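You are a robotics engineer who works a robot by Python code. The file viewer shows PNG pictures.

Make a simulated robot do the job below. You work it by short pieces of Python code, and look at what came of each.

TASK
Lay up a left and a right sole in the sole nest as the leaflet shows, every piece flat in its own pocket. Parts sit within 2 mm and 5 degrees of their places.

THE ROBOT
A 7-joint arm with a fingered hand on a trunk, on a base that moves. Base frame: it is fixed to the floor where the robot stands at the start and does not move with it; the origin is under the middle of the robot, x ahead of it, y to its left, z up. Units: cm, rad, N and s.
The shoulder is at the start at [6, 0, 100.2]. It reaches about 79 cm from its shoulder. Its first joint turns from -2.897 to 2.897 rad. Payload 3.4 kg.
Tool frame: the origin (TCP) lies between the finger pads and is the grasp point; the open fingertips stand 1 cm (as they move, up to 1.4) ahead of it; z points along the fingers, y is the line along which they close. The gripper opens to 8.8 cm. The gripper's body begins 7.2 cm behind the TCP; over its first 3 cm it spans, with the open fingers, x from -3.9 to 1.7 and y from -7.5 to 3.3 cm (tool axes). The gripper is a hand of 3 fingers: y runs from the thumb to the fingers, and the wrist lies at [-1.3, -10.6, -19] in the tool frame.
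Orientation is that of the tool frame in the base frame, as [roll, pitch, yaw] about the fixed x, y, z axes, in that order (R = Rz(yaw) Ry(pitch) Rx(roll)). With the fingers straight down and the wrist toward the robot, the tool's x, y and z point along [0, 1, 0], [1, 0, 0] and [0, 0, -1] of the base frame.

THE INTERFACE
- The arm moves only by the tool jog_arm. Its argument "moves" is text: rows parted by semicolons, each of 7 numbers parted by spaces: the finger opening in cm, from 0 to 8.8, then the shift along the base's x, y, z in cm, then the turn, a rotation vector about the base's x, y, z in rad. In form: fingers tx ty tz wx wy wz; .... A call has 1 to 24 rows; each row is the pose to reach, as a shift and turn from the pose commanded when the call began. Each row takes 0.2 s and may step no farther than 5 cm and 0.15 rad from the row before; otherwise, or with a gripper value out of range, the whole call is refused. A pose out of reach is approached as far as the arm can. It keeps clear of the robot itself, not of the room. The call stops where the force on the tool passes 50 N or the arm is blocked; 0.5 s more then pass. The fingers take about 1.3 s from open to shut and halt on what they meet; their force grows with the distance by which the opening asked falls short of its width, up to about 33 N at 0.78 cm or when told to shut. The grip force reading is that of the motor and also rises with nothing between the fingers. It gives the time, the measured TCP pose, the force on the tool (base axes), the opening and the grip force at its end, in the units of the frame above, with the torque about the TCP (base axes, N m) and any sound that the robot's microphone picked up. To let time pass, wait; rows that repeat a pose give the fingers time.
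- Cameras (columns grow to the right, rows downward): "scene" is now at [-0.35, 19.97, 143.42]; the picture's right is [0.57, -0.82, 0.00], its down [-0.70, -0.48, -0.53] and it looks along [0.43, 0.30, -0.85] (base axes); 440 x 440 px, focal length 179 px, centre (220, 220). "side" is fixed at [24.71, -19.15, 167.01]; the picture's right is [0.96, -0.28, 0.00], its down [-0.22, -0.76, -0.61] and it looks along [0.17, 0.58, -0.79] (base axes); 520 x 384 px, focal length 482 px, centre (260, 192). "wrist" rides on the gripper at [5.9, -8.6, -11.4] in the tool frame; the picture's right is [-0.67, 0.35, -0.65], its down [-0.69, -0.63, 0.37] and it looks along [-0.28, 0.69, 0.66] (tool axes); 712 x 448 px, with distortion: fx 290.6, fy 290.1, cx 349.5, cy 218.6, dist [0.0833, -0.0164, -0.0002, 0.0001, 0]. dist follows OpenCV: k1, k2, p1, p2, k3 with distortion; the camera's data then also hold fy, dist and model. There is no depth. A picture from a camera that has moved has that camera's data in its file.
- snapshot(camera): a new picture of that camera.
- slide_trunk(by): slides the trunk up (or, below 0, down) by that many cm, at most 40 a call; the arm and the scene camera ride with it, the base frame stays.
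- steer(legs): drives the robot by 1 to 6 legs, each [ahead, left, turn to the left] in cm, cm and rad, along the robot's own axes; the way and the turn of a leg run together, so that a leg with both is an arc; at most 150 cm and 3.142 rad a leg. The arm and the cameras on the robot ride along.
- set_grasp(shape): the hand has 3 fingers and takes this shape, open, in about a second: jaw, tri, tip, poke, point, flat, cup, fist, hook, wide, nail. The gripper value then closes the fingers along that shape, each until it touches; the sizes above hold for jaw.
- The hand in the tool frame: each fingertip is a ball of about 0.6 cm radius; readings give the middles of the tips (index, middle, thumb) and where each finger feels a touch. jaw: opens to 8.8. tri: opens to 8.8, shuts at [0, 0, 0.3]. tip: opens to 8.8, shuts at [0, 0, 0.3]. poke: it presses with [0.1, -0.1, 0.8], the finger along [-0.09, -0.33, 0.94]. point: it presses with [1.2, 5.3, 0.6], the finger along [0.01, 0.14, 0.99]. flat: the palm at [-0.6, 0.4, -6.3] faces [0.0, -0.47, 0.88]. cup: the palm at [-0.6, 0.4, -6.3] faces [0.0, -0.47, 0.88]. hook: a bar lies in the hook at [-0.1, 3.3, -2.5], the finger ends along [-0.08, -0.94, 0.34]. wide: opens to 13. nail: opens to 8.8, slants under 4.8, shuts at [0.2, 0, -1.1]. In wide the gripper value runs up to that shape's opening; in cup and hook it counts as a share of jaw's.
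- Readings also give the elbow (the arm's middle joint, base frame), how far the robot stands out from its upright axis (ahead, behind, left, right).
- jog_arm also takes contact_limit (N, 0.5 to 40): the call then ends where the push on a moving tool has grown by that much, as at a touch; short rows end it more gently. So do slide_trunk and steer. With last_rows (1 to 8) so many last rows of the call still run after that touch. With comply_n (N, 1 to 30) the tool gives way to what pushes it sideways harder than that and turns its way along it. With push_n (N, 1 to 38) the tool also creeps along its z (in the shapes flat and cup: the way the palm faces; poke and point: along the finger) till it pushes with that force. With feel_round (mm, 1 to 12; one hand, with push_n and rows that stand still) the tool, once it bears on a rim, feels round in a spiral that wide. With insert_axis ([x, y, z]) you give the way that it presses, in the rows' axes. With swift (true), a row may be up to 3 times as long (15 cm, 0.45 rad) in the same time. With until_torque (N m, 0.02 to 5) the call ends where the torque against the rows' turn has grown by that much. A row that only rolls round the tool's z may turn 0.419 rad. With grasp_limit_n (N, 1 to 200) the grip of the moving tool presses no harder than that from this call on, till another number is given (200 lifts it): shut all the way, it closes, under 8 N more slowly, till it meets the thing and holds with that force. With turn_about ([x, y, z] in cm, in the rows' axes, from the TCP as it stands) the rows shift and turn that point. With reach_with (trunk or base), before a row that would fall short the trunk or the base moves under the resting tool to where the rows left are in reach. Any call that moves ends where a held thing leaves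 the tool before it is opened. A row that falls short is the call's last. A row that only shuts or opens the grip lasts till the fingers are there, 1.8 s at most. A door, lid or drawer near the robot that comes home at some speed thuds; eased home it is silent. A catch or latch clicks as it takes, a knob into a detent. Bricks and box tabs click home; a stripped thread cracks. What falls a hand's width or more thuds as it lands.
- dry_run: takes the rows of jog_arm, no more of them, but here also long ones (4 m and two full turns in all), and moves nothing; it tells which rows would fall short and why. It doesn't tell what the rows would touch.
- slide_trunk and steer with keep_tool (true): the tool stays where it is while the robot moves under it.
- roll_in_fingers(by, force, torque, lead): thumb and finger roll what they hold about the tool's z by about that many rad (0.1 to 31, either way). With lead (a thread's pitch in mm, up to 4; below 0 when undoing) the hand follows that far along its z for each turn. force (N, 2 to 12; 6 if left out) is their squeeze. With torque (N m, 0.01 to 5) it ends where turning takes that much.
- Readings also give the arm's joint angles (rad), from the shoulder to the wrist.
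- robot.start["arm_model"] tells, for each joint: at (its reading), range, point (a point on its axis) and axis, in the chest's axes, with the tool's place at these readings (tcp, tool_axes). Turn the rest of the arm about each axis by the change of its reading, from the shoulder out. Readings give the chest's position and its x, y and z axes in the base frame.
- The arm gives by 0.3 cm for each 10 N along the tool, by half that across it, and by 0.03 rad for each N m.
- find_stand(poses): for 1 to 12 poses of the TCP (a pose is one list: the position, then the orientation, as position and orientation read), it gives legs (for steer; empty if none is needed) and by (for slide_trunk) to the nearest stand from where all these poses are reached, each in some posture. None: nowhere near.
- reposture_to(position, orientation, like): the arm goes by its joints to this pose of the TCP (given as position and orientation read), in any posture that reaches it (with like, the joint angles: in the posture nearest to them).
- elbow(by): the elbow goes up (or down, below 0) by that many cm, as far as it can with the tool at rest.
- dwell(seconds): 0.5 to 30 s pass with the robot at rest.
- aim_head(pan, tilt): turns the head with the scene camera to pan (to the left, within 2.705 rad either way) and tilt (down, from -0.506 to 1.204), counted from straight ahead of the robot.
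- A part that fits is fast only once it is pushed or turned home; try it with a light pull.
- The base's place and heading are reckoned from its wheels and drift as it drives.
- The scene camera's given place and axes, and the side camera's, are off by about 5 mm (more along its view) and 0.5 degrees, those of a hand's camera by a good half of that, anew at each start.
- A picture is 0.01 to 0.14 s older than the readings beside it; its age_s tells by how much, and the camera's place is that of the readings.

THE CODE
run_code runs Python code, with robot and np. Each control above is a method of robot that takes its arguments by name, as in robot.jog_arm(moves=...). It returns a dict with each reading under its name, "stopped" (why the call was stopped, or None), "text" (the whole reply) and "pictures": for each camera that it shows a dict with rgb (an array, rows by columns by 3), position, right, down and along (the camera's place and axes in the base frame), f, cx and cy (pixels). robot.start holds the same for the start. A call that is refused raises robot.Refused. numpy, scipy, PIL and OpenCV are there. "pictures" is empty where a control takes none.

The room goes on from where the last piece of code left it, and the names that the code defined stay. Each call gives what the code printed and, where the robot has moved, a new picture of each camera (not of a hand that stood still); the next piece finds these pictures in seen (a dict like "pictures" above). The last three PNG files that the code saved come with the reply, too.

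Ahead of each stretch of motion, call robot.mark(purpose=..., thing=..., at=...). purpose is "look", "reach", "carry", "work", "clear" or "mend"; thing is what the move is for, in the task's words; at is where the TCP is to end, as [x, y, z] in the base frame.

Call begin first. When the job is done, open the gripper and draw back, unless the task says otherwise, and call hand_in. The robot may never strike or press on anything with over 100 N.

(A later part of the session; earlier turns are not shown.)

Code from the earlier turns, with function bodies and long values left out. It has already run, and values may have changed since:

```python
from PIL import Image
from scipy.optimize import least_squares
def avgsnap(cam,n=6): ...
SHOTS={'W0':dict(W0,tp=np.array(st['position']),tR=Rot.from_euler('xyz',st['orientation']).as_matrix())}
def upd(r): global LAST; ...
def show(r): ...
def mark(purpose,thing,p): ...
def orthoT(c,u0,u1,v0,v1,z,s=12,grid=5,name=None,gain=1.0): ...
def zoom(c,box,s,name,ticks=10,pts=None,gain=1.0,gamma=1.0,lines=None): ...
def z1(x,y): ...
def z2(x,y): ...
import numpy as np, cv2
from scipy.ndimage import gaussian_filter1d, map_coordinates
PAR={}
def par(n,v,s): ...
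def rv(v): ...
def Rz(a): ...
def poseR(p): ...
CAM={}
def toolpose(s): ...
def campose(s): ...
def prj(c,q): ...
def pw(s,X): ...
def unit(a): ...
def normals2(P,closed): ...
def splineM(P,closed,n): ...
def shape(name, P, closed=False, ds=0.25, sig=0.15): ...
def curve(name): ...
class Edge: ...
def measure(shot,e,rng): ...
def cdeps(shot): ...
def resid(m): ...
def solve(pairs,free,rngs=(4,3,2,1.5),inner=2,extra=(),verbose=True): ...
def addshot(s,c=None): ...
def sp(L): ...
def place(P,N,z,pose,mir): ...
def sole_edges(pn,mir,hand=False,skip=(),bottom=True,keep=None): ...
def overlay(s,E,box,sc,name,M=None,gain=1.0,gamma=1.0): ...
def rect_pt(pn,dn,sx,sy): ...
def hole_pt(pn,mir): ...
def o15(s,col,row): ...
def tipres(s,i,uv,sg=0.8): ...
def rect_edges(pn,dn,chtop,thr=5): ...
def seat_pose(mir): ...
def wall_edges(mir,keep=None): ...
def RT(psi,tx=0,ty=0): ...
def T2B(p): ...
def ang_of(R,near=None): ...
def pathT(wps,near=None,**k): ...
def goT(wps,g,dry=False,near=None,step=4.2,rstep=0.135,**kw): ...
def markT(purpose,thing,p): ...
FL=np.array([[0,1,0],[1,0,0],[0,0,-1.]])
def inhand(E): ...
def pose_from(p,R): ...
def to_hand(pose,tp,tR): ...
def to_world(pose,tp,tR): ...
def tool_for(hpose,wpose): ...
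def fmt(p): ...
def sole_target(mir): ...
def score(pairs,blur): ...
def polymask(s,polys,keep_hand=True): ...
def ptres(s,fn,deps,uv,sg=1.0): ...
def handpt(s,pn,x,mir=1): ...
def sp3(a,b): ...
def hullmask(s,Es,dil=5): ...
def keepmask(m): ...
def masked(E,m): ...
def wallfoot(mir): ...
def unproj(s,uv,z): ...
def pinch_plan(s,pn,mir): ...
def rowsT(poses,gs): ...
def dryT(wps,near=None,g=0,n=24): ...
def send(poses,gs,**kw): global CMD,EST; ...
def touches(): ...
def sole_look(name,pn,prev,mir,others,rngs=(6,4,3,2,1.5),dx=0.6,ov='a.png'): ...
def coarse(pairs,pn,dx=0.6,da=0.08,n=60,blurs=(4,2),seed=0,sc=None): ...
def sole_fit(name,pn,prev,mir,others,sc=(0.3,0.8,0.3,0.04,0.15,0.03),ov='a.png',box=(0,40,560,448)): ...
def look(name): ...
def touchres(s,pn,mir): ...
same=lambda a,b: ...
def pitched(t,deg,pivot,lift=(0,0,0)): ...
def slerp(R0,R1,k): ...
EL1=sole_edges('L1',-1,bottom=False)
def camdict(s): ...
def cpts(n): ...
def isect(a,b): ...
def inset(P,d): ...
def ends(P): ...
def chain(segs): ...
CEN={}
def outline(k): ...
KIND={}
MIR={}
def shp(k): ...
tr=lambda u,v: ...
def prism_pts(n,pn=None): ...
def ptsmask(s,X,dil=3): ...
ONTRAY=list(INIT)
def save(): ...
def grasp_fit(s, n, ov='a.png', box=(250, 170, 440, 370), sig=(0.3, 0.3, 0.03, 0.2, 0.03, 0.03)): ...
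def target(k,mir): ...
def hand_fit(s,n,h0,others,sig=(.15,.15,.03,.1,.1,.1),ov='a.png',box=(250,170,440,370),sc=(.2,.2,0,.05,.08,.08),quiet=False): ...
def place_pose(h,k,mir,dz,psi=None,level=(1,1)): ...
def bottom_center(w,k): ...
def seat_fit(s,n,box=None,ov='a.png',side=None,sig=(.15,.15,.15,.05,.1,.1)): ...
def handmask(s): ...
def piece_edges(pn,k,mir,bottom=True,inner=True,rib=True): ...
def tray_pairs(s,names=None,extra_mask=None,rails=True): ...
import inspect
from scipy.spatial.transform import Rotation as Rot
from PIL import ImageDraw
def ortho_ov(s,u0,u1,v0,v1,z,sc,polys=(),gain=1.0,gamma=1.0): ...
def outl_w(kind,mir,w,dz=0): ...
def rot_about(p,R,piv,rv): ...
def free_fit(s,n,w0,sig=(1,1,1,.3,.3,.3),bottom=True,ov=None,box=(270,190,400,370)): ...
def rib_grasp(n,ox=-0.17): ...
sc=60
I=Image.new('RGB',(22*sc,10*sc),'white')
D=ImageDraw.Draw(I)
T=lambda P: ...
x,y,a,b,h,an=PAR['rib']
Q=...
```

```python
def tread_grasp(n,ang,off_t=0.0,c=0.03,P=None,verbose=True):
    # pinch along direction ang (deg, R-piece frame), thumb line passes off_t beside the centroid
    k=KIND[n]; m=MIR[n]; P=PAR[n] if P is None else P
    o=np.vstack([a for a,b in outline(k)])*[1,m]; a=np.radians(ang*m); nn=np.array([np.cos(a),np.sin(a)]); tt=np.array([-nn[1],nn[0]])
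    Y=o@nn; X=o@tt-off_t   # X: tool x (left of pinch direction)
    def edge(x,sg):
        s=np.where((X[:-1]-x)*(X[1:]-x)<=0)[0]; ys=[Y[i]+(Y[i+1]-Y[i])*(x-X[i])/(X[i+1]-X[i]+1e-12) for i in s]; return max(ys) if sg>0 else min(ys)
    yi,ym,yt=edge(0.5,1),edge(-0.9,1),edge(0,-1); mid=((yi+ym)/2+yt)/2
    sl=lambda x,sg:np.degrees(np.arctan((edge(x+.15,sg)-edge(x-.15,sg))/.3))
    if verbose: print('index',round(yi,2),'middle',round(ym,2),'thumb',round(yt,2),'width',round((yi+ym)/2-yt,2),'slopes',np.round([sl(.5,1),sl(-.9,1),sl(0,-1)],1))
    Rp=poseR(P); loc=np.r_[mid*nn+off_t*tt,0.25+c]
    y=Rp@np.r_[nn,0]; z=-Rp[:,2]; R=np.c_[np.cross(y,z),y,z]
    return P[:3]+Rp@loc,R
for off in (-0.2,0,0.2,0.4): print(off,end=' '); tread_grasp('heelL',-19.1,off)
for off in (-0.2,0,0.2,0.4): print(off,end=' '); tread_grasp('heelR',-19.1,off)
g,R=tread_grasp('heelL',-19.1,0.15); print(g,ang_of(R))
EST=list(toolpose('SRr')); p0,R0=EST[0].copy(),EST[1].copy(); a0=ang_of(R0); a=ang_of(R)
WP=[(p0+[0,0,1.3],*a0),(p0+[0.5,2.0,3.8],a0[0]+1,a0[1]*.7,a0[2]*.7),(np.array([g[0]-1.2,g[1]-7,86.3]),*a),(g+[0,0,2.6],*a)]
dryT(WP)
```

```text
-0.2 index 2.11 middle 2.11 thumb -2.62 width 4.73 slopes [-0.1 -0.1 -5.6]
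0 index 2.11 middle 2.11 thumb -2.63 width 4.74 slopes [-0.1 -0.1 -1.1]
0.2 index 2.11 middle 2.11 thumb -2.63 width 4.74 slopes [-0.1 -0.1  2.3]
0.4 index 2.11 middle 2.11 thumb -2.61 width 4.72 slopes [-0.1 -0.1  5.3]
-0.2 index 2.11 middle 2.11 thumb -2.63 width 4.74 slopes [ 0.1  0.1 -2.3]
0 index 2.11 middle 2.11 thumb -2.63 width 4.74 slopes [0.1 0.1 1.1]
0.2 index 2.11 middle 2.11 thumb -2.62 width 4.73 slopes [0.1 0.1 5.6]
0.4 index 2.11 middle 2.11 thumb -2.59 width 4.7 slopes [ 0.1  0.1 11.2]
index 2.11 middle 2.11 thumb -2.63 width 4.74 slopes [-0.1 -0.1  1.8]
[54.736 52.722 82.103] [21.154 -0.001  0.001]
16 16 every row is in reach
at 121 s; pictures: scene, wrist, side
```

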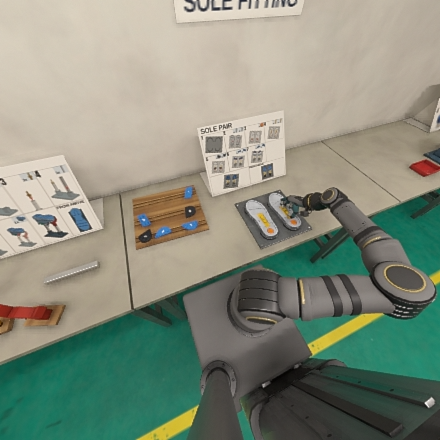

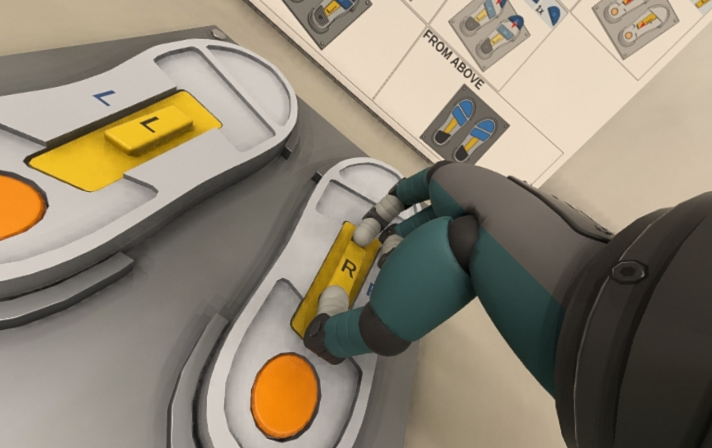

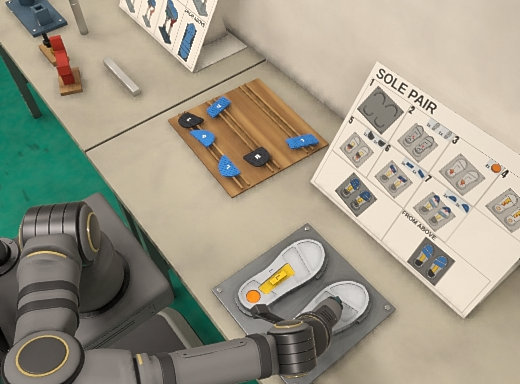

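```python
g,R=tread_grasp('heelL',-19.1,0.1); a=ang_of(R)
markT('clear','right shank',p0+[0,0,1.3])
r=send([(p0+[0,0,0.02],R0),(p0+[0,0,0.02],R0),(p0+[0,0,1.3],R0)],[4.0,4.0,4.3]); show(r)
WP=[(p0+[0.5,2.0,3.8],a0[0]+1,a0[1]*.7,a0[2]*.7),(np.array([g[0]-1.2,g[1]-7,86.3]),*a),(g+[0,0,2.6],*a)]
markT('reach','left heel',g)
r=goT(WP,4.6)
r=upd(robot.set_grasp(shape='jaw')); show(r)
look('HLh'); solve(tray_pairs('HLh'),['cam_HLh'],rngs=(5,3,2,1.5)); print(toolpose('HLh')[0],ang_of(toolpose('HLh')[1]))
free_fit('HLh','heelL',PAR['heelL'],sig=(.3,.3,.001,.1,.0001,.0001),bottom=False,ov='a.png',box=(250,220,400,390)); print(fmt(PAR['heelL']))
```

```text
index 2.11 middle 2.11 thumb -2.63 width 4.74 slopes [-0.1 -0.1  1. ]
t 122.3 uvz [44.61 -5.92 83.62] psi 1.4 zax [0.045 0.194] F [-0.4, 0.1, 0.4] gap 4.22 gf 0.0 stop None
   q [2.119, 1.248, 1.393, 1.808, -0.723, 0.796, -0.613] chest [-0.69, 27.53, 100.23] tips [[0.11, 2.78, -0.9], [-0.67, -0.27, -3.99], [0.1, -2.84, -1.11]]
    joints allow a turn about the tool's z of: [3.84, -1.745]
t 126.5 uvz [54.75 52.94 84.7 ] psi 20.9 zax [-0.004 -0.003] F [-0.3, 1.0, -0.2] gap 4.57 gf 0.1 stop None
   q [0.017, 0.473, 0.733, 1.984, -1.323, 0.443, 1.349] chest [-0.67, 27.34, 100.11] tips [[0.05, 2.94, -0.92], [-0.67, -0.27, -3.99], [0.08, -2.92, -1.14]]
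    joints allow a turn about the tool's z of: [2.443, -2.618]
t 127.4 uvz [54.85 52.78 84.86] psi 21.0 zax [-0.006 -0.002] F [0.2, -0.2, -0.3] gap 8.18 gf 0.1 stop None
   q [0.021, 0.471, 0.735, 1.984, -1.319, 0.443, 1.344] chest [-0.67, 27.34, 100.11] tips [[0.39, 4.96, 0.23], [-0.87, 4.51, 0.34], [0.12, -4.95, 0.13]]
   HLh n 457 mad 0.20 rms 0.38 cam [-0.    0.01 -0.02] [-0.01 -0.11 -0.04]
[54.877 52.744 84.736] [20.916  0.26  -0.145]
   HLh n 50 mad 0.18 rms 0.32 cam [-0.    0.01 -0.02] [-0.01 -0.11 -0.04]
HLh (55.03 52.68 81.82 | yaw 2.41 tilt 0.00 -0.00) sd [0.01 0.01 0.  ] [0.3 0.  0. ]
(55.03 52.68 81.82 | yaw 2.05 tilt 0.00 -0.00)
at 127 s; pictures: scene, wrist, side, a.png
```

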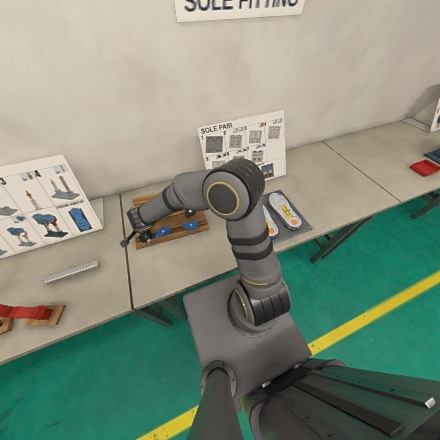

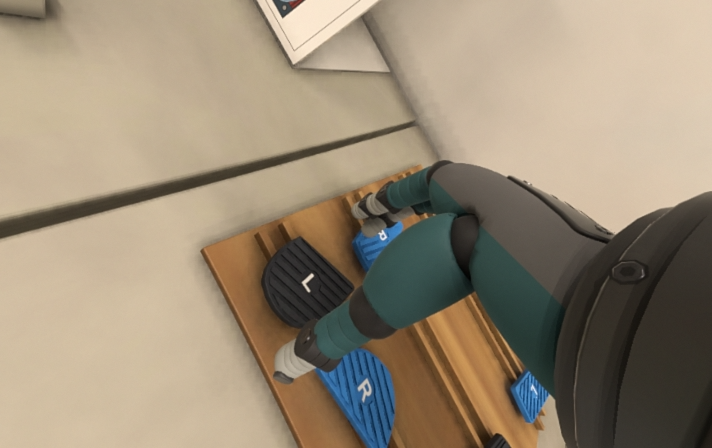

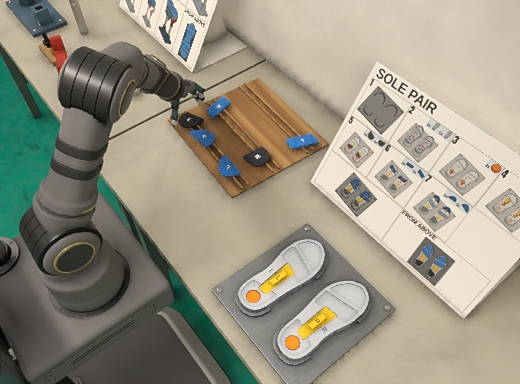

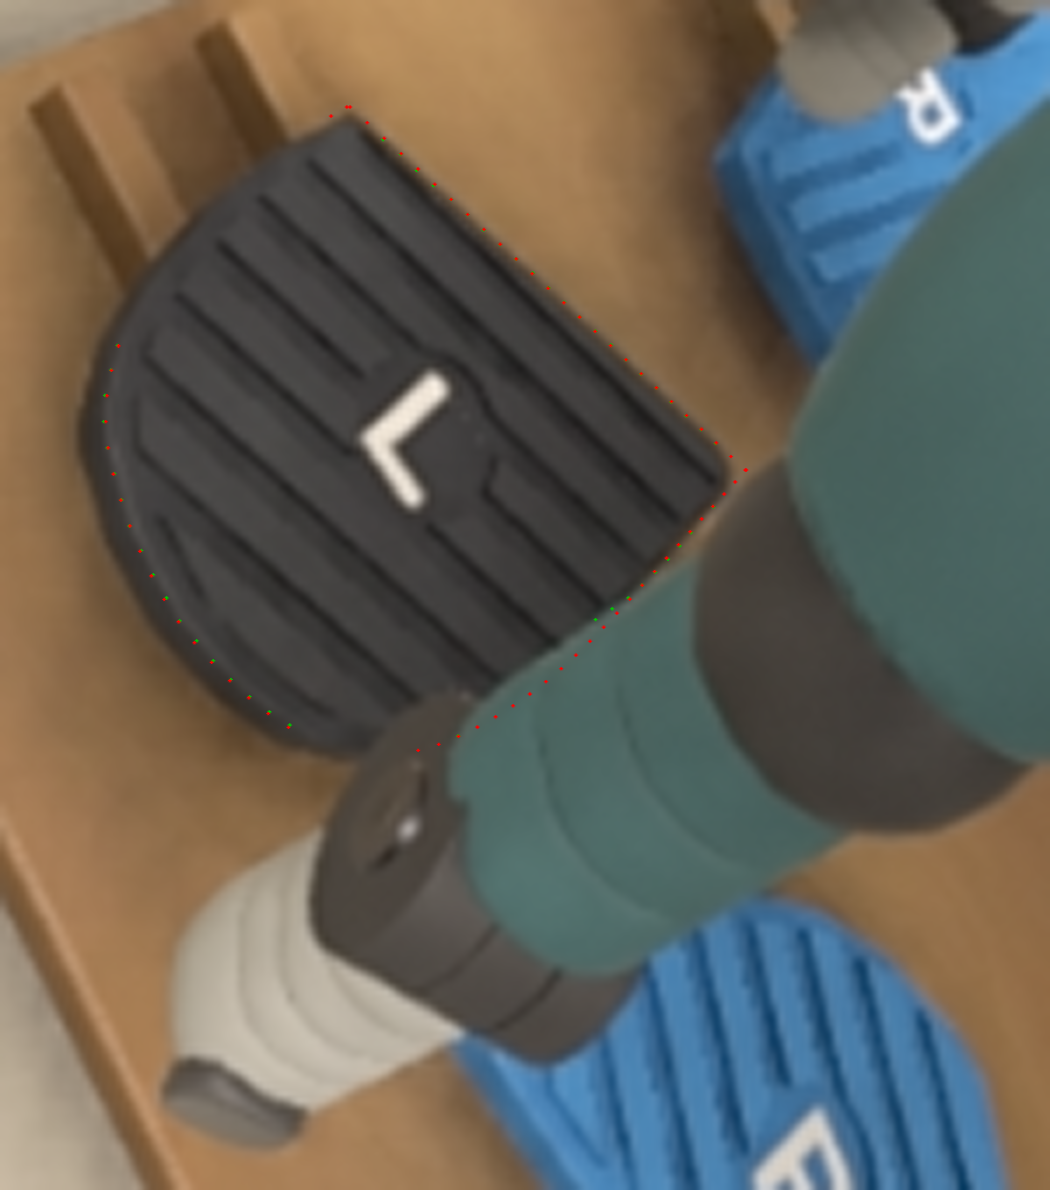

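```python
EST=list(toolpose('HLh'))
markT('reach','left heel',g)
r=send([(g+[0,0,1.6],R),(g+[0,0,.7],R),(g+[0,0,.15],R),(g,R),(g,R),(g,R),(g,R)],[6.4,5.7,5.7,5.7]+[0]*3,grasp_limit_n=6)
show(r)
look('HLg'); hHL=grasp_fit('HLg','heelL',box=(250,190,420,370),sig=(.3,.3,.02,.2,.02,.02))
```

```text
t 130.1 uvz [54.63 52.69 82.06] psi 21.4 zax [-0.003  0.002] F [0.7, 0.0, -0.8] gap 4.27 gf 5.6 stop None
   q [-0.047, 0.517, 0.648, 2.009, -1.511, 0.398, 1.532] chest [-0.67, 27.34, 100.11] tips [[0.54, 2.58, 0.28], [-0.92, 2.59, 0.26], [-0.04, -2.93, 0.17]]
    mean force: [0.19, -0.03, 0.05]
    touch: [[0.53, 2.16, 0.32], [-0.86, 2.18, 0.32], [0.0, -2.51, 0.21]]
    joints allow a turn about the tool's z of: [2.618, -0.349]
   HLg n 262 mad 0.23 rms 0.45 cam [ 0.07 -0.05 -0.05] [-0.03 -0.06 -0.  ]
[-10.8 -10.8 -10.8]
   HLg n 19 mad 0.17 rms 0.15 cam [ 0.07 -0.05 -0.05] [-0.03 -0.06 -0.  ]
piece (54.89 52.65 81.82 | yaw -0.82 tilt -0.56 0.27) [0.036 0.017 0.02  0.023 0.014 0.015] was (55.03 52.68 81.82 | yaw 2.05 tilt 0.00 -0.00)
tool [54.717 52.629 82.051] [21.4   -0.023  0.06 ] est [54.754 52.675 82.103] [21.154 -0.001  0.001]
in hand (0.17 -0.05 -0.23 | yaw -22.22 tilt -0.48 0.48)
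touch in piece [[1.63, 1.29, -0.07], [2.17, 0.01, -0.08], [-2.5, -0.97, -0.0]] balls [[2.01, 1.46, -0.02], [-2.87, -1.17, 0.03]]
at 130 s; pictures: scene, wrist, side, a.png
```

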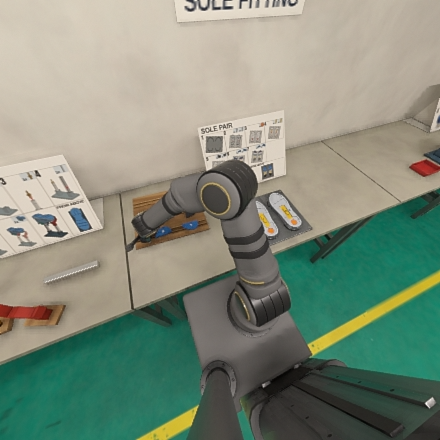

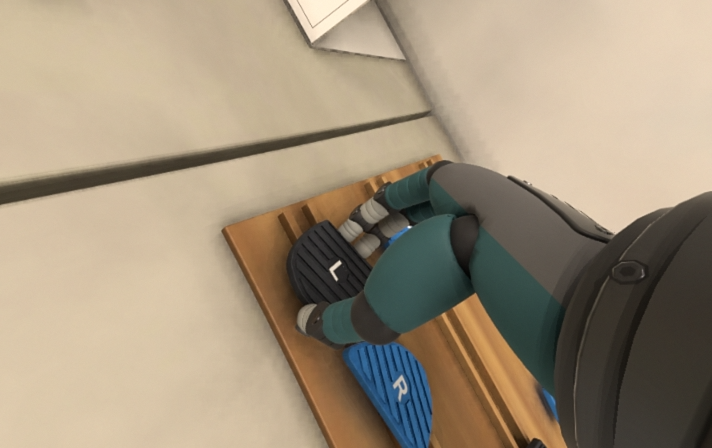

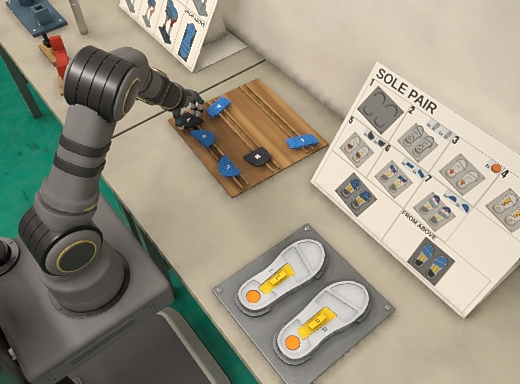

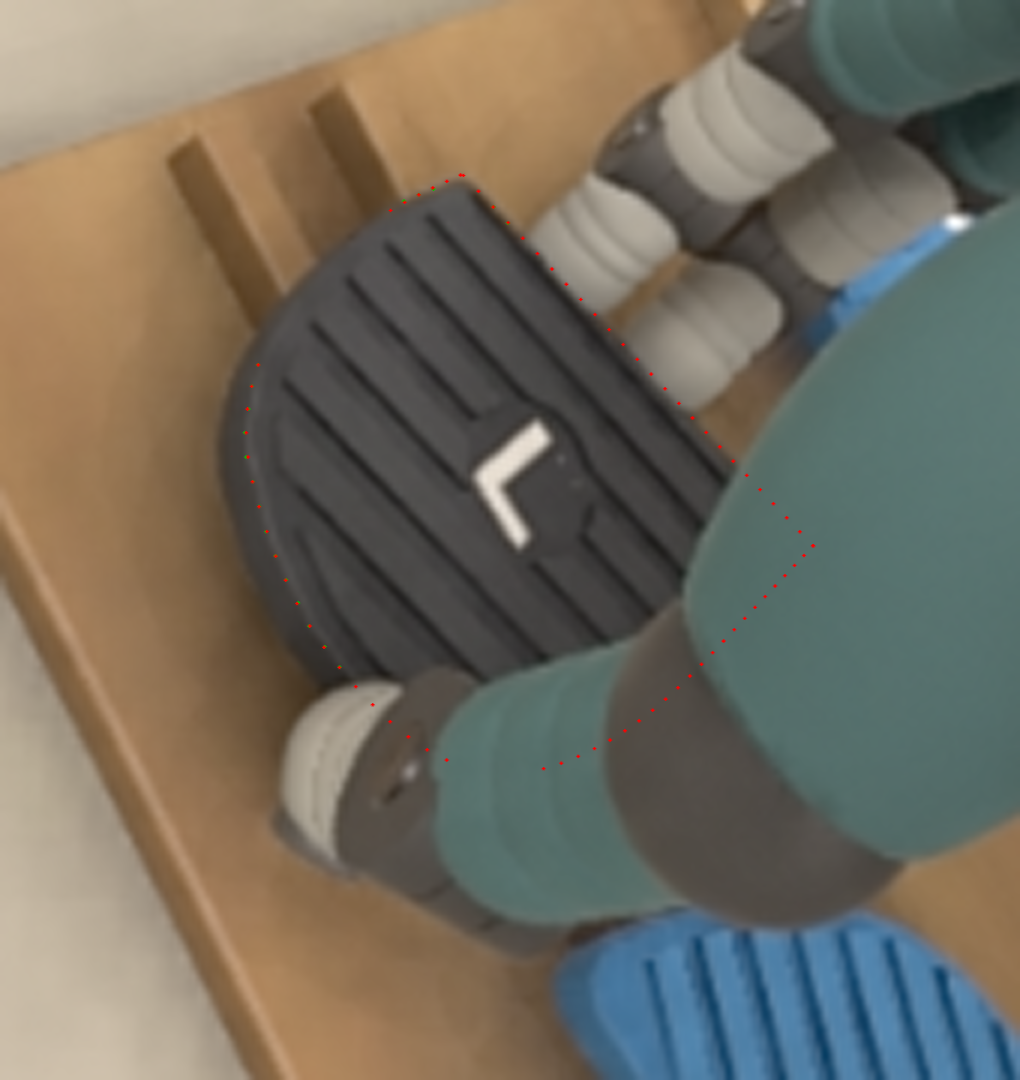

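```python
print(SHOTS['HLg'].keys(), CAM['HLg'].keys())
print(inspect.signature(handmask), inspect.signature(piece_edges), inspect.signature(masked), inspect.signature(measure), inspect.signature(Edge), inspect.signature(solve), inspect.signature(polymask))
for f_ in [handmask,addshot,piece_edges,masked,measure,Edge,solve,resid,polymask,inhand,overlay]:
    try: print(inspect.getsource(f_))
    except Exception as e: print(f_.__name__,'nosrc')
m=CAM['HLg']['mask']; im=CAM['HLg']['rgb'].astype(float).copy(); im[m]=im[m]*0.6+[100,0,0]
Image.fromarray(im[150:400,230:480].astype(np.uint8)).resize((1000,1000)).save('a.png')
```

```text
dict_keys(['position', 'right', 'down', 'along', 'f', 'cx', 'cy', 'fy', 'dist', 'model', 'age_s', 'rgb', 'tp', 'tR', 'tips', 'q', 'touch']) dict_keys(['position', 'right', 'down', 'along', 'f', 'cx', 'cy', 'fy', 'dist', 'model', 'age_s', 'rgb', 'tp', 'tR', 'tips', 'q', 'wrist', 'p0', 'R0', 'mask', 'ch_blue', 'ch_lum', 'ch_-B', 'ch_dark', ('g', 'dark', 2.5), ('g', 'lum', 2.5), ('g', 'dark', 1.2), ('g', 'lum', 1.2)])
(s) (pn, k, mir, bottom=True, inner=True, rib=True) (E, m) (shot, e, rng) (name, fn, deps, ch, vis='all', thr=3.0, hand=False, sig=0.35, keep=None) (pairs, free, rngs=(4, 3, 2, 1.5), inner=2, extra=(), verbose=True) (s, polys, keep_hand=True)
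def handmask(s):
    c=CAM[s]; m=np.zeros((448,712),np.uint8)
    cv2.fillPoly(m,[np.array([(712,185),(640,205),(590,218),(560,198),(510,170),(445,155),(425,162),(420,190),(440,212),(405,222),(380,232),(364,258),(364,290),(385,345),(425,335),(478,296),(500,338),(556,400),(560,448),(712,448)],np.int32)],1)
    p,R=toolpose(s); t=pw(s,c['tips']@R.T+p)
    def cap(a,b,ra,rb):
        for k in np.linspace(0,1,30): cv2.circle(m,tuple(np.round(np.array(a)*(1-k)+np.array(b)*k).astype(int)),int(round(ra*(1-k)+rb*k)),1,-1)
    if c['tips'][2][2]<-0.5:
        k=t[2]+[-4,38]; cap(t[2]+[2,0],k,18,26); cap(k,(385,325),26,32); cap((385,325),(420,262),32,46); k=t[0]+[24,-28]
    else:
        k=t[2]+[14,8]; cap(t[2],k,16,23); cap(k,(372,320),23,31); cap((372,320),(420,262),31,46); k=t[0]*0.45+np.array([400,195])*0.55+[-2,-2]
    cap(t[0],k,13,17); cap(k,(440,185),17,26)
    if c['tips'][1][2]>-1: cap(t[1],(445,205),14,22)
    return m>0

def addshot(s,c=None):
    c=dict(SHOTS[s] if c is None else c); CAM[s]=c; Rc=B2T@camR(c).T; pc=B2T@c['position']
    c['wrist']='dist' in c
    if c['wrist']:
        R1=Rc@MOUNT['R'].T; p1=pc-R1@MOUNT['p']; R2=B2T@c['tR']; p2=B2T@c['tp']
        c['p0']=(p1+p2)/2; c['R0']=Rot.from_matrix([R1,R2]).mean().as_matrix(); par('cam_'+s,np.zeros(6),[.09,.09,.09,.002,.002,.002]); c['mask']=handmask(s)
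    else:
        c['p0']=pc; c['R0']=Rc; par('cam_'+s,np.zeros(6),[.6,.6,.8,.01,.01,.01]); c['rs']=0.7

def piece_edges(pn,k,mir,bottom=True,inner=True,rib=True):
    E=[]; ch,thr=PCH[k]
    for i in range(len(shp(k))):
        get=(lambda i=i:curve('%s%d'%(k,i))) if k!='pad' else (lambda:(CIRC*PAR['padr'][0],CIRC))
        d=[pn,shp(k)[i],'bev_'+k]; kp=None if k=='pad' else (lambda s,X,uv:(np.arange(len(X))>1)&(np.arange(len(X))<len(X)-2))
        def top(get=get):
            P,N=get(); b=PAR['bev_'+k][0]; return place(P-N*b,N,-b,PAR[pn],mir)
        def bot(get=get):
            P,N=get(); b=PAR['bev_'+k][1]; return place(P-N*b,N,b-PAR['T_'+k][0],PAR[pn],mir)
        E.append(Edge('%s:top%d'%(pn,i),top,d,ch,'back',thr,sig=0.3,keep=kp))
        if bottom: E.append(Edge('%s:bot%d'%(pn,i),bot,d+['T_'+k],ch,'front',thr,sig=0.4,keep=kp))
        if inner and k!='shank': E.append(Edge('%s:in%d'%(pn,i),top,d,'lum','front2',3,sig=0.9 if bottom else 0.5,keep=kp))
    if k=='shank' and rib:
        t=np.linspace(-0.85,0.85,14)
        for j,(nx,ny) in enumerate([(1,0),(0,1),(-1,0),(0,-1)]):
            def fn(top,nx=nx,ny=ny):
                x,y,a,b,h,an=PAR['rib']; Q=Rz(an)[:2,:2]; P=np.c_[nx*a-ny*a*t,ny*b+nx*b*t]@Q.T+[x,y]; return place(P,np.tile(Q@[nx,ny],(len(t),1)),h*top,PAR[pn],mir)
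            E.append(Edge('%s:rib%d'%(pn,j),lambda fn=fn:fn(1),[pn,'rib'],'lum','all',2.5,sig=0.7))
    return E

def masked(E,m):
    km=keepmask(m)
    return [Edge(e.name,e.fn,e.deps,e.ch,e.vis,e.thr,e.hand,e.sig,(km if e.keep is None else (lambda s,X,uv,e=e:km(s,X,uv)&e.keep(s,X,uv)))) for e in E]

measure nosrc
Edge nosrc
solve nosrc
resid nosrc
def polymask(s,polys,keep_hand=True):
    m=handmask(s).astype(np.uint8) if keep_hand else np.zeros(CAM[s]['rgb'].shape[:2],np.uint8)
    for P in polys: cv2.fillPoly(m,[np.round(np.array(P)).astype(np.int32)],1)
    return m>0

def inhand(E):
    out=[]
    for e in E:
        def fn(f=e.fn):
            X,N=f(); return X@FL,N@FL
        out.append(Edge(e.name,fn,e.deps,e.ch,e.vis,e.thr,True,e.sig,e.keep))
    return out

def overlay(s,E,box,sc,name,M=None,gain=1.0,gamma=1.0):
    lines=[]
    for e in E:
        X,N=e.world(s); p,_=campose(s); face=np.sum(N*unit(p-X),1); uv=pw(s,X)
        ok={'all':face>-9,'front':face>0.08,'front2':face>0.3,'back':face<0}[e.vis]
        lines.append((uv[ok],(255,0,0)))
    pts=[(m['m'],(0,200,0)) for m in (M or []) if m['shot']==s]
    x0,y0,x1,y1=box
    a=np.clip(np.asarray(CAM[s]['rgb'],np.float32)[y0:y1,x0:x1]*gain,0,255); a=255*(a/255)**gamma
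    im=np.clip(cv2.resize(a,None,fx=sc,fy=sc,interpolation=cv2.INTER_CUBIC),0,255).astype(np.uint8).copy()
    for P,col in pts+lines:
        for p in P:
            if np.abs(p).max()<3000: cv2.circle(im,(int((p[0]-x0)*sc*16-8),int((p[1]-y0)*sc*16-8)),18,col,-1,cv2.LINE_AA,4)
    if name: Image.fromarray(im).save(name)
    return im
at 130 s; pictures: a.png
```

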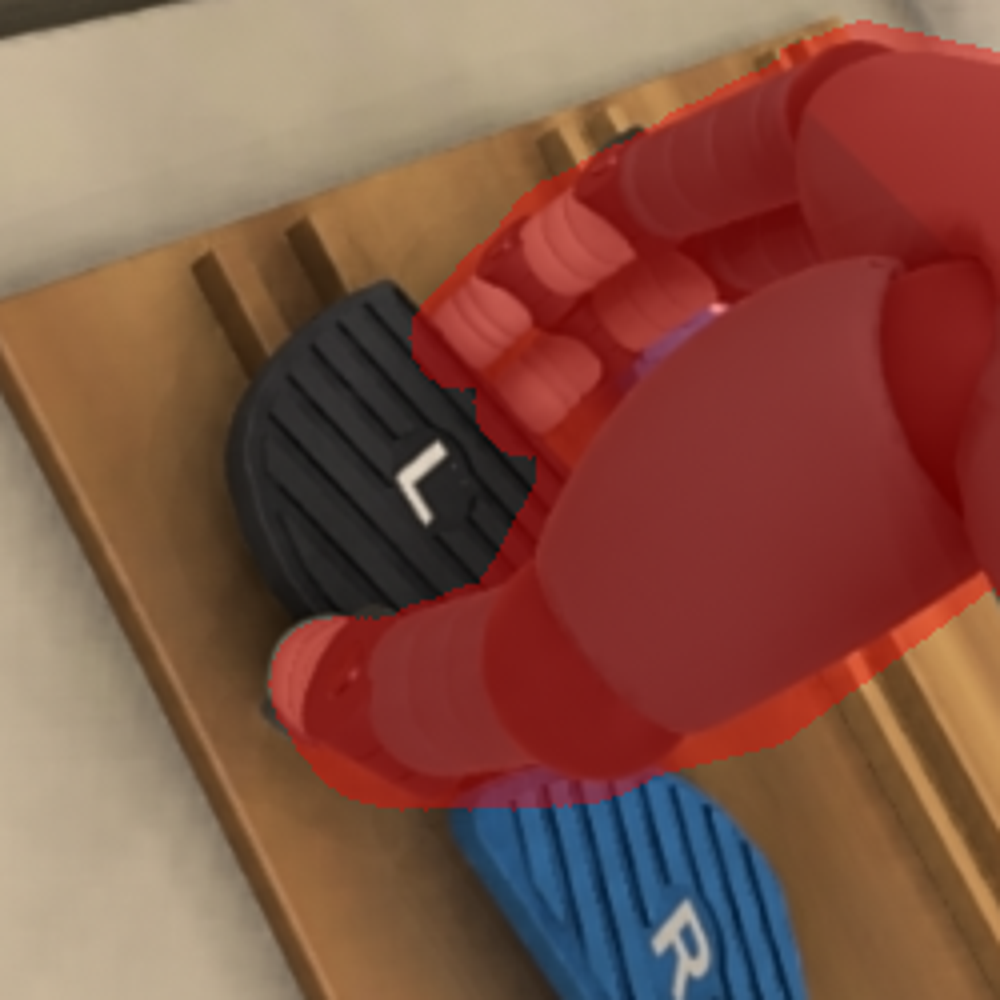

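```python
def thumbmask(s):
    c=CAM[s]; m=np.zeros((448,712),np.uint8); p,R=toolpose(s); t=pw(s,c['tips']@R.T+p)
    cv2.fillPoly(m,[np.array([(360,290),(364,270),(376,250),(398,226),(430,209),(712,150),(712,448),(560,448),(480,296),(385,345)],np.int32)],1)
    def cap(a,b,ra,rb):
        for k in np.linspace(0,1,30): cv2.circle(m,tuple(np.round(np.array(a)*(1-k)+np.array(b)*k).astype(int)),int(round(ra*(1-k)+rb*k)),1,-1)
    k=t[2]+[14,8]; cap(t[2],k,19,26); cap(k,(372,322),26,33)
    return m>0
def clearcache(s): pass
def tread_fit(s,n,h0,others=(),sig=(.15,.15,.03,.05,.03,.03),ov='a.png',box=(240,170,430,390),sc=(.15,.15,0,.04,0,0),extra=None,bottom=True,pm=None):
    pn=n+'_'+s; k=KIND[n]; par(pn,h0,sig); sc=np.array(sc,float)
    hm=handmask(s)|thumbmask(s); CAM[s]['mask']=thumbmask(s) if pm is None else pm
    E=inhand(piece_edges(pn,k,MIR[n],bottom=bottom)); Pe=[(s,e) for e in E]
    if sc.any(): coarse(Pe,pn,sc=sc,n=25,blurs=(2,1.2))
    M,sd=solve(Pe,[pn],rngs=(2.5,2,1.5)); CAM[s]['mask']=hm
    tp,tR=toolpose(s); X=prism_pts(n,pn)@FL@tR.T+tp; M2=[]
    if len(others):
        m=ptsmask(s,X,5) if extra is None else ptsmask(s,X,5)|extra
        PAR['cam_'+s][:]=0; M2,sd2=solve([(s,e) for e in masked(others,m)],['cam_'+s],rngs=(5,3,2,1.5))
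    tp,tR=toolpose(s); w=to_world(PAR[pn],tp,tR); t=target(k,MIR[n])
    print('in hand',fmt(PAR[pn]),'sd',sd[pn][:3].round(2),np.degrees(sd[pn][3:]).round(1),'was',fmt(h0)); print('world',fmt(w),'target',fmt(t)); print('tool',tp,ang_of(tR),'est',EST[0],ang_of(EST[1]))
    T_=SHOTS[s]['touch']; T_=T_[np.isfinite(T_).all(1)]; h=PAR[pn]; f=lambda X:((X@FL-h[:3])@poseR(h)).round(2).tolist()
    print('touch in piece',f(T_),'balls',f(SHOTS[s]['tips']))
    if ov: overlay(s,E+list(others),box,1140//(box[2]-box[0]),ov,M+M2,gamma=0.7)
    return PAR[pn].copy()
h0=hHL.copy(); h0[3]=np.radians(-19.1)
hHL=tread_fit('HLg','heelL',h0,box=(260,200,400,350))
hfree=tread_fit('HLg','heelL',h0,sig=(.5,.5,.5,.2,.2,.2),ov=None)
```

```text
HLg n 45 mad 0.26 rms 0.24 cam [ 0.07 -0.05 -0.05] [-0.03 -0.06 -0.  ]
in hand (0.16 -0.05 -0.23 | yaw -21.95 tilt 0.11 0.56) sd [0.03 0.01 0.03] [0.8 0.8 0.4] was (0.17 -0.05 -0.23 | yaw -19.10 tilt -0.48 0.48)
world (54.88 52.64 81.82 | yaw -0.55 tilt -0.04 0.56) target (39.17 4.90 83.09 | yaw -3.04 tilt 0.00 0.00)
tool [54.717 52.629 82.051] [21.4   -0.023  0.06 ] est [54.754 52.675 82.103] [21.154 -0.001  0.001]
touch in piece [[1.64, 1.29, -0.07], [2.18, 0.01, -0.07], [-2.49, -0.95, -0.0]] balls [[2.03, 1.46, -0.03], [2.58, 0.1, -0.0], [-2.87, -1.14, 0.03]]
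   HLg n 45 mad 0.22 rms 0.24 cam [ 0.07 -0.05 -0.05] [-0.03 -0.06 -0.  ]
in hand (0.23 -0.08 -0.33 | yaw -22.03 tilt 0.12 0.10) sd [0.24 0.09 0.32] [1.  1.  1.7] was (0.17 -0.05 -0.23 | yaw -19.10 tilt -0.48 0.48)
world (54.96 52.64 81.72 | yaw -0.63 tilt 0.14 0.13) target (39.17 4.90 83.09 | yaw -3.04 tilt 0.00 0.00)
tool [54.717 52.629 82.051] [21.4   -0.023  0.06 ] est [54.754 52.675 82.103] [21.154 -0.001  0.001]
touch in piece [[1.56, 1.29, 0.01], [2.1, 0.01, 0.01], [-2.57, -0.96, 0.11]] balls [[1.95, 1.45, 0.05], [2.51, 0.11, 0.07], [-2.94, -1.15, 0.15]]
at 130 s; pictures: a.png
```

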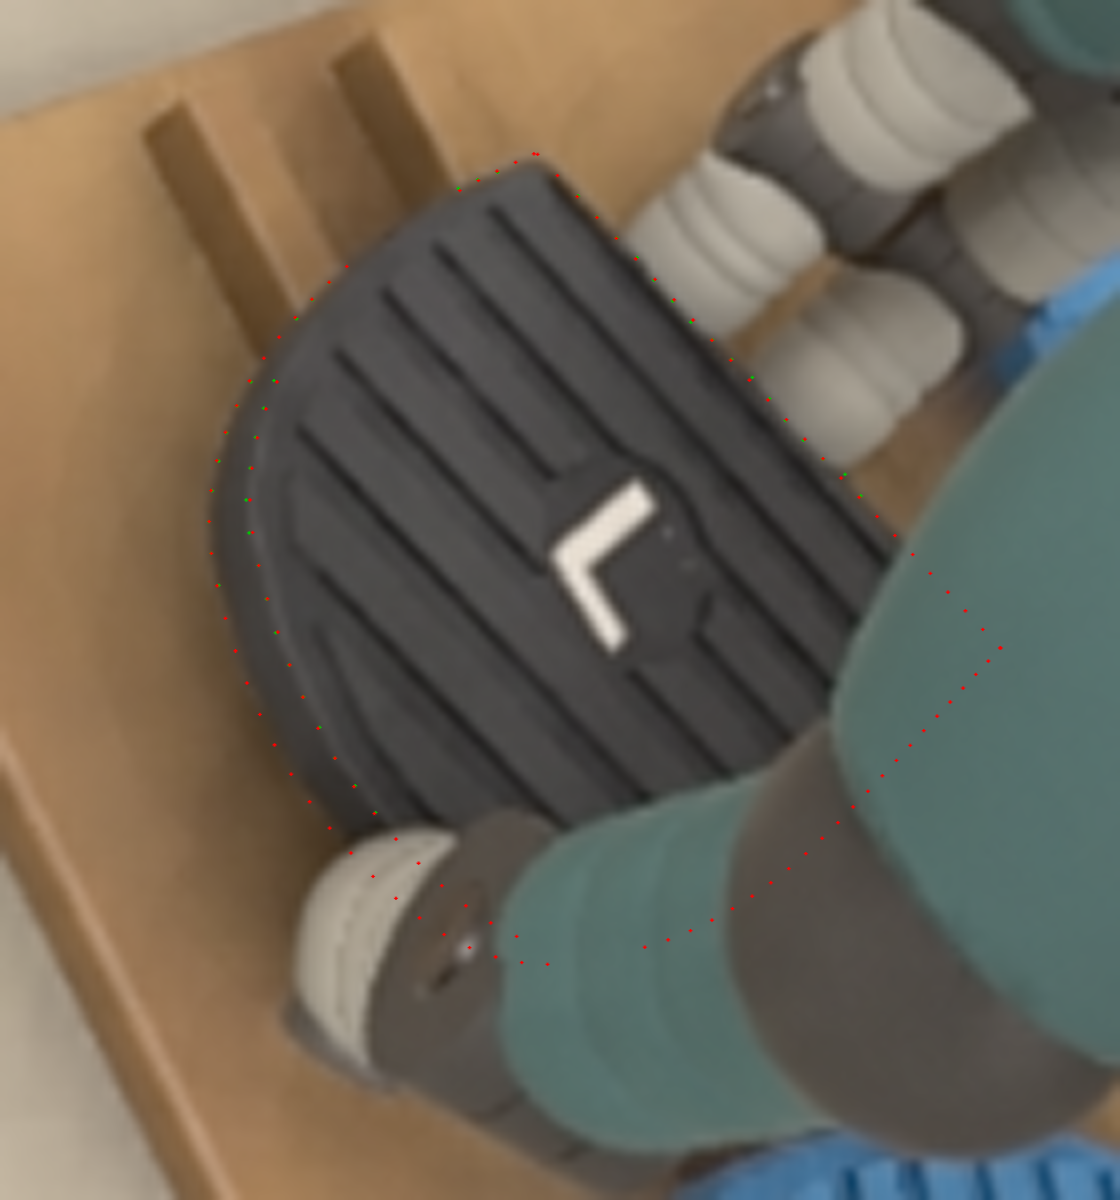

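```python
TEX={}
def hp_img(s,sig=0.7):
    g=np.log(np.asarray(CAM[s]['rgb'],np.float32).mean(2)+20); return cv2.GaussianBlur(g,(0,0),sig)
def make_tex(n,s,w,ins=0.3,mask=None,res=0.04):
    k=KIND[n]; o=np.vstack([a for a,b in outline(k)])*[1,MIR[n]]
    xs=np.arange(o[:,0].min(),o[:,0].max(),res); ys=np.arange(o[:,1].min(),o[:,1].max(),res); G=np.stack(np.meshgrid(xs,ys),-1)
    m=np.zeros(G.shape[:2],np.uint8); cv2.fillPoly(m,[np.round((o-[xs[0],ys[0]])/res).astype(np.int32)],1); m=cv2.distanceTransform(np.pad(m,1),cv2.DIST_L2,5)[1:-1,1:-1]*res>ins
    P=np.concatenate([G,np.zeros(G.shape[:2]+(1,))],-1); uv=pw(s,P.reshape(-1,3)@poseR(w).T+w[:3]).reshape(*G.shape)
    hm=(handmask(s)|thumbmask(s)) if mask is None else mask
    ok=(uv[...,0]>1)&(uv[...,0]<710)&(uv[...,1]>1)&(uv[...,1]<446)
    m&=ok&(map_coordinates(hm.astype(np.float32),[uv[...,1],uv[...,0]],order=1)<0.01)
    I=map_coordinates(hp_img(s),[uv[...,1]-0.5,uv[...,0]-0.5],order=3)
    TEX[n]=dict(P=P,m=m,I=I,res=res)
def lcn(I,m,res):
    sg=0.35/res; mf=m.astype(np.float32); B=lambda A:cv2.GaussianBlur((A*mf).astype(np.float32),(0,0),sg)/(cv2.GaussianBlur(mf,(0,0),sg)+1e-6)
    d=I-B(I); return d/np.sqrt(B(d*d)+0.03**2)
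def tex_fit(s,n,h0,sig=(.2,.2,.03,.1,.03,.03),inh=True,mask=None,show_=None):
    X=TEX[n]; P=X['P'].reshape(-1,3); tp,tR=toolpose(s); sig=np.array(sig); hm=(thumbmask(s) if mask is None else mask).astype(np.float32)
    def UV(h):
        Q=P@poseR(h).T+h[:3]
        if inh: Q=Q@FL@tR.T+tp
        return pw(s,Q).reshape(*X['m'].shape,2)
    uv=UV(h0); m=X['m']&(map_coordinates(cv2.dilate(hm,np.ones((5,5))),[uv[...,1],uv[...,0]],order=1)<0.01)&(uv[...,1]<444); h=np.array(h0,float)
    for bl in (1.5,0.7):
        G=hp_img(s,bl); I0=X['I'] if bl<1 else cv2.GaussianBlur(X['I'].astype(np.float32),(0,0),1.3*0.05/X['res']); T0=lcn(I0,m,X['res'])[m]
        def res(x):
            uv=UV(x); I=map_coordinates(G,[uv[...,1]-0.5,uv[...,0]-0.5],order=1); return np.r_[(lcn(I,m,X['res'])[m]-T0)*0.35,(x-h0)/sig]
        def jac(x):
            r0=res(x); st=np.array([.01,.01,.01,.003,.003,.003]); return np.array([(res(x+np.eye(6)[i]*st[i])-res(x-np.eye(6)[i]*st[i]))/(2*st[i]) for i in range(6)]).T
        o=least_squares(res,h,jac=jac,x_scale=[.1,.1,.1,.03,.03,.03],max_nfev=15); h=o.x
    sd=np.sqrt(np.diag(np.linalg.inv(o.jac.T@o.jac))); print('tex',s,fmt(h),'sd',sd[:3].round(3),np.degrees(sd[3:]).round(2),'rms',round(np.std(o.fun[:-6])/0.35,2),'n',m.sum())
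    return h
wL=free_fit('HLh','heelL',PAR['heelL'],sig=(.02,.02,.001,.005,.0001,.0001),bottom=True)
make_tex('heelL','HLh',wL)
h=tex_fit('HLg','heelL',hHL); h=tex_fit('HLg','heelL',hHL,sig=(.5,.5,.5,.2,.2,.2))
print(fmt(to_world(h,*toolpose('HLg'))))
```

```text
HLh n 78 mad 0.28 rms 0.34 cam [-0.    0.01 -0.02] [-0.01 -0.11 -0.04]
HLh (55.03 52.67 81.82 | yaw 2.30 tilt 0.00 -0.00) sd [0.01 0.01 0.  ] [0.2 0.  0. ]
tex HLg (0.19 -0.05 -0.23 | yaw -22.15 tilt 0.06 -0.25) sd [0.022 0.016 0.028] [0.45 0.57 0.26] rms 0.22 n 8095
tex HLg (0.21 -0.07 -0.27 | yaw -22.20 tilt -0.02 -0.47) sd [0.067 0.042 0.089] [0.48 0.62 0.57] rms 0.22 n 8095
(54.94 52.64 81.79 | yaw -0.80 tilt 0.22 -0.44)
at 130 s; pictures: none, as the robot has not moved
```

```python
hHL=np.array([0.185,-0.05,-0.23,np.radians(-22.1),0,0])
def tilted_target(k,mir,low_dir,ang,dz=0,dxy=(0,0)):
    # seated pose turned up by ang about its bottom edge on the side low_dir (deg, bench), then raised by dz
    t=target(k,mir); s=np.array([np.cos(np.radians(low_dir)),np.sin(np.radians(low_dir)),0]); O=outl_w(k,mir,t,-0.5); piv=O[np.argmax(O@s)]
    Q=Rot.from_rotvec(np.cross([0,0,1],s)*np.radians(ang)).as_matrix()
    return pose_from(piv+Q@(t[:3]-piv)+[dxy[0],dxy[1],dz],Q@poseR(t))
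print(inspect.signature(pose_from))
def clear_report(w,k,mir,tp,tR,tips):
    O=outl_w(k,mir,w,-0.5); B=np.array(tips)@tR.T+tp; S=PAR['R1' if mir>0 else 'L1']
    print('piece bottom over rim',(O[:,2].min()-82.91).round(2),(O[:,2].max()-82.91).round(2),'ball centres over rim',(B[:,2]-82.91).round(2),'in sole',(((B-S[:3])@poseR(S))[:,:2]*[1,mir]).round(2).tolist())
tt=tilted_target('heel',-1,19-90,5,dz=0.12); print(fmt(tt),fmt(target('heel',-1)))
tp,tR=tool_for(hHL,tt); print(tp,ang_of(tR)); clear_report(tt,'heel',-1,tp,tR,SHOTS['HLg']['tips'])
EST=list(toolpose('HLg')); p0,R0=EST[0].copy(),EST[1].copy(); a0=ang_of(R0); a=ang_of(tR); tp=tp+[0,0,0.7]
WP=[(p0+[0,0,.6],*a0),(p0+[0,0,1.6],*a0),(p0+[-1.0,-2.5,3.6],*a0),(np.array([tp[0]+2,tp[1]+5,86.6]),*a),(tp+[0,0,1.1],*a),(tp,*a)]
dryT(WP)
```

```text
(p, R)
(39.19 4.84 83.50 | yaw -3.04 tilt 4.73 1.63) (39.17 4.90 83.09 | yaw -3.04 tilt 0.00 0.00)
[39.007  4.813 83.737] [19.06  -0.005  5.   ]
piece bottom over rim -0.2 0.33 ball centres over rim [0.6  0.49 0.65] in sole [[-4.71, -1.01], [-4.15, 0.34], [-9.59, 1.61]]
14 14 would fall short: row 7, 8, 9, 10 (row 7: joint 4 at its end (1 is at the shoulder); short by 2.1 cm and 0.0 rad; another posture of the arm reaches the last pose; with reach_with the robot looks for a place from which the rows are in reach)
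at 130 s; pictures: scene, wrist, side
```

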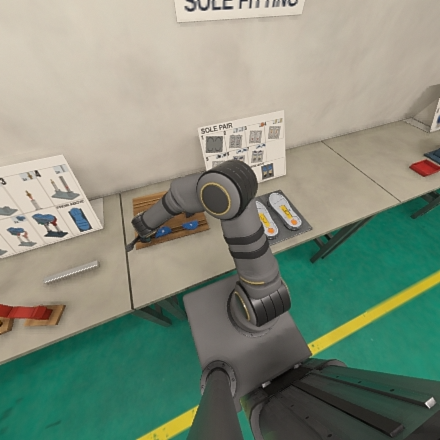

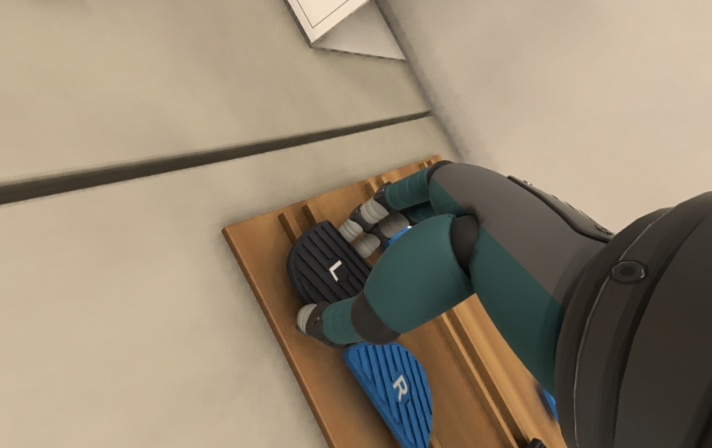

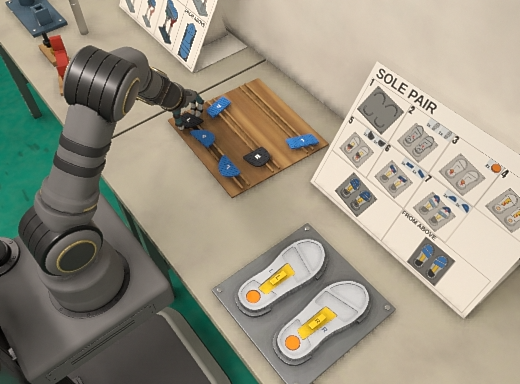

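```python
WP=[(p0+[0,0,.6],*a0),(p0+[0,0,1.6],*a0),(p0+[-0.3,-2.5,3.6],*a0),(np.array([52.5,24,86.8]),20,0,2),(np.array([tp[0]+4,tp[1]+3.5,86.6]),*a),(tp+[0,0,1.1],*a),(tp,*a)]
r=dryT(WP); print(r)
```

```text
15 15 every row is in reach
True
at 130 s; pictures: scene, wrist, side
```

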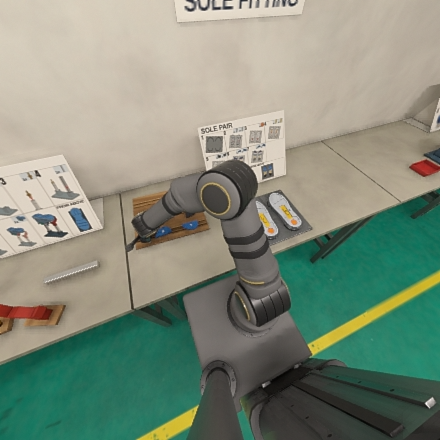

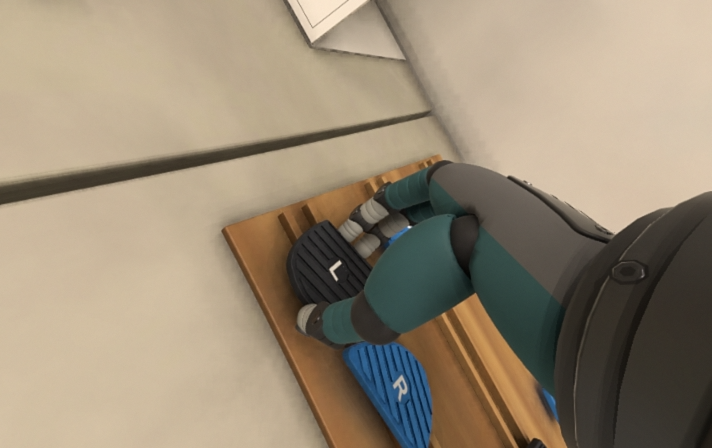

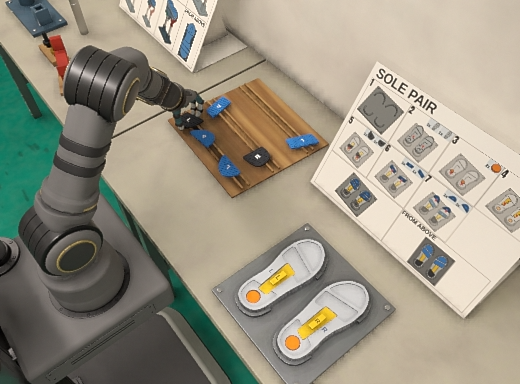

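```python
ONTRAY.remove('heelL')
markT('carry','left heel',tp)
r=send([(p0+[0,0,.6],R0),(p0+[0,0,1.6],R0)],0); show(r)
look('HLu'); h1=tex_fit('HLu','heelL',hHL,sig=(.3,.3,.3,.1,.1,.1))
if abs(h1[2]-hHL[2])<0.2 and np.abs(h1[4:]).max()<0.06:
    r=goT(WP[2:],0,step=3.8)
    look('HLp'); h2=tex_fit('HLp','heelL',h1,sig=(.3,.3,.1,.1,.1,.1))
    h2e=tread_fit('HLp','heelL',h2,EL1,sig=(.15,.15,.05,.05,.05,.05),sc=(0,)*6)
    print('tex world',fmt(to_world(h2,*toolpose('HLp'))),'wanted',fmt(tt))
```

```text
t 131.0 uvz [54.65 52.63 83.61] psi 21.4 zax [-0.003  0.002] F [0.0, 0.5, -0.2] gap 4.23 gf 6.1 stop None
   q [-0.014, 0.48, 0.686, 2.005, -1.4, 0.407, 1.426] chest [-0.67, 27.34, 100.11] tips [[0.54, 2.58, 0.28], [-0.92, 2.59, 0.26], [-0.01, -2.98, 0.13]]
    touch: [[0.5, 2.24, 0.3], [-0.84, 2.23, 0.3], [0.0, -2.47, 0.14]]
    joints allow a turn about the tool's z of: [2.443, -2.793]
tex HLu (0.17 -0.09 -0.25 | yaw -21.53 tilt 0.20 -0.89) sd [0.06  0.038 0.08 ] [0.47 0.61 0.53] rms 0.22 n 8147
t 135.3 uvz [38.95  4.86 84.65] psi 19.0 zax [-0.032  0.078] F [-0.1, -0.2, -0.1] gap 4.23 gf 6.1 stop None
   q [2.4, 1.211, 1.571, 2.267, -0.817, 0.841, -0.682] chest [-0.66, 27.49, 100.34] tips [[0.54, 2.58, 0.28], [-1.04, 2.58, 0.34], [-0.01, -2.98, 0.13]]
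    touch: [[0.49, 2.24, 0.29], [-0.93, 2.25, 0.3], [0.08, -2.47, 0.15]]
    joints allow a turn about the tool's z of: [0.349, -2.793]
tex HLp (0.19 -0.11 -0.28 | yaw -21.44 tilt 0.23 -0.74) sd [0.048 0.031 0.063] [0.47 0.6  0.43] rms 0.22 n 8039
   HLp n 53 mad 0.38 rms 0.51 cam [0. 0. 0.] [0. 0. 0.]
   HLp n 131 mad 0.14 rms 0.13 cam [-0.06  0.1  -0.  ] [-0.02 -0.11 -0.3 ]
in hand (0.16 -0.10 -0.29 | yaw -21.17 tilt 0.55 0.04) sd [0.03 0.02 0.05] [0.6 0.7 0.4] was (0.19 -0.11 -0.28 | yaw -21.44 tilt 0.23 -0.74)
world (39.11 4.88 84.33 | yaw -2.48 tilt 4.98 1.81) target (39.17 4.90 83.09 | yaw -3.04 tilt 0.00 0.00)
tool [38.943  4.898 84.627] [18.69   0.08   4.747] est [39.007  4.813 84.437] [19.06  -0.005  5.   ]
touch in piece [[1.73, 1.3, -0.0], [2.25, -0.02, -0.0], [-2.51, -0.78, 0.14]] balls [[2.03, 1.47, 0.0], [2.6, -0.0, -0.04], [-2.96, -1.05, 0.16]]
tex world (39.15 4.87 84.33 | yaw -2.78 tilt 4.93 0.97) wanted (39.19 4.84 83.50 | yaw -3.04 tilt 4.73 1.63)
at 135 s; pictures: scene, wrist, side, a.png
```

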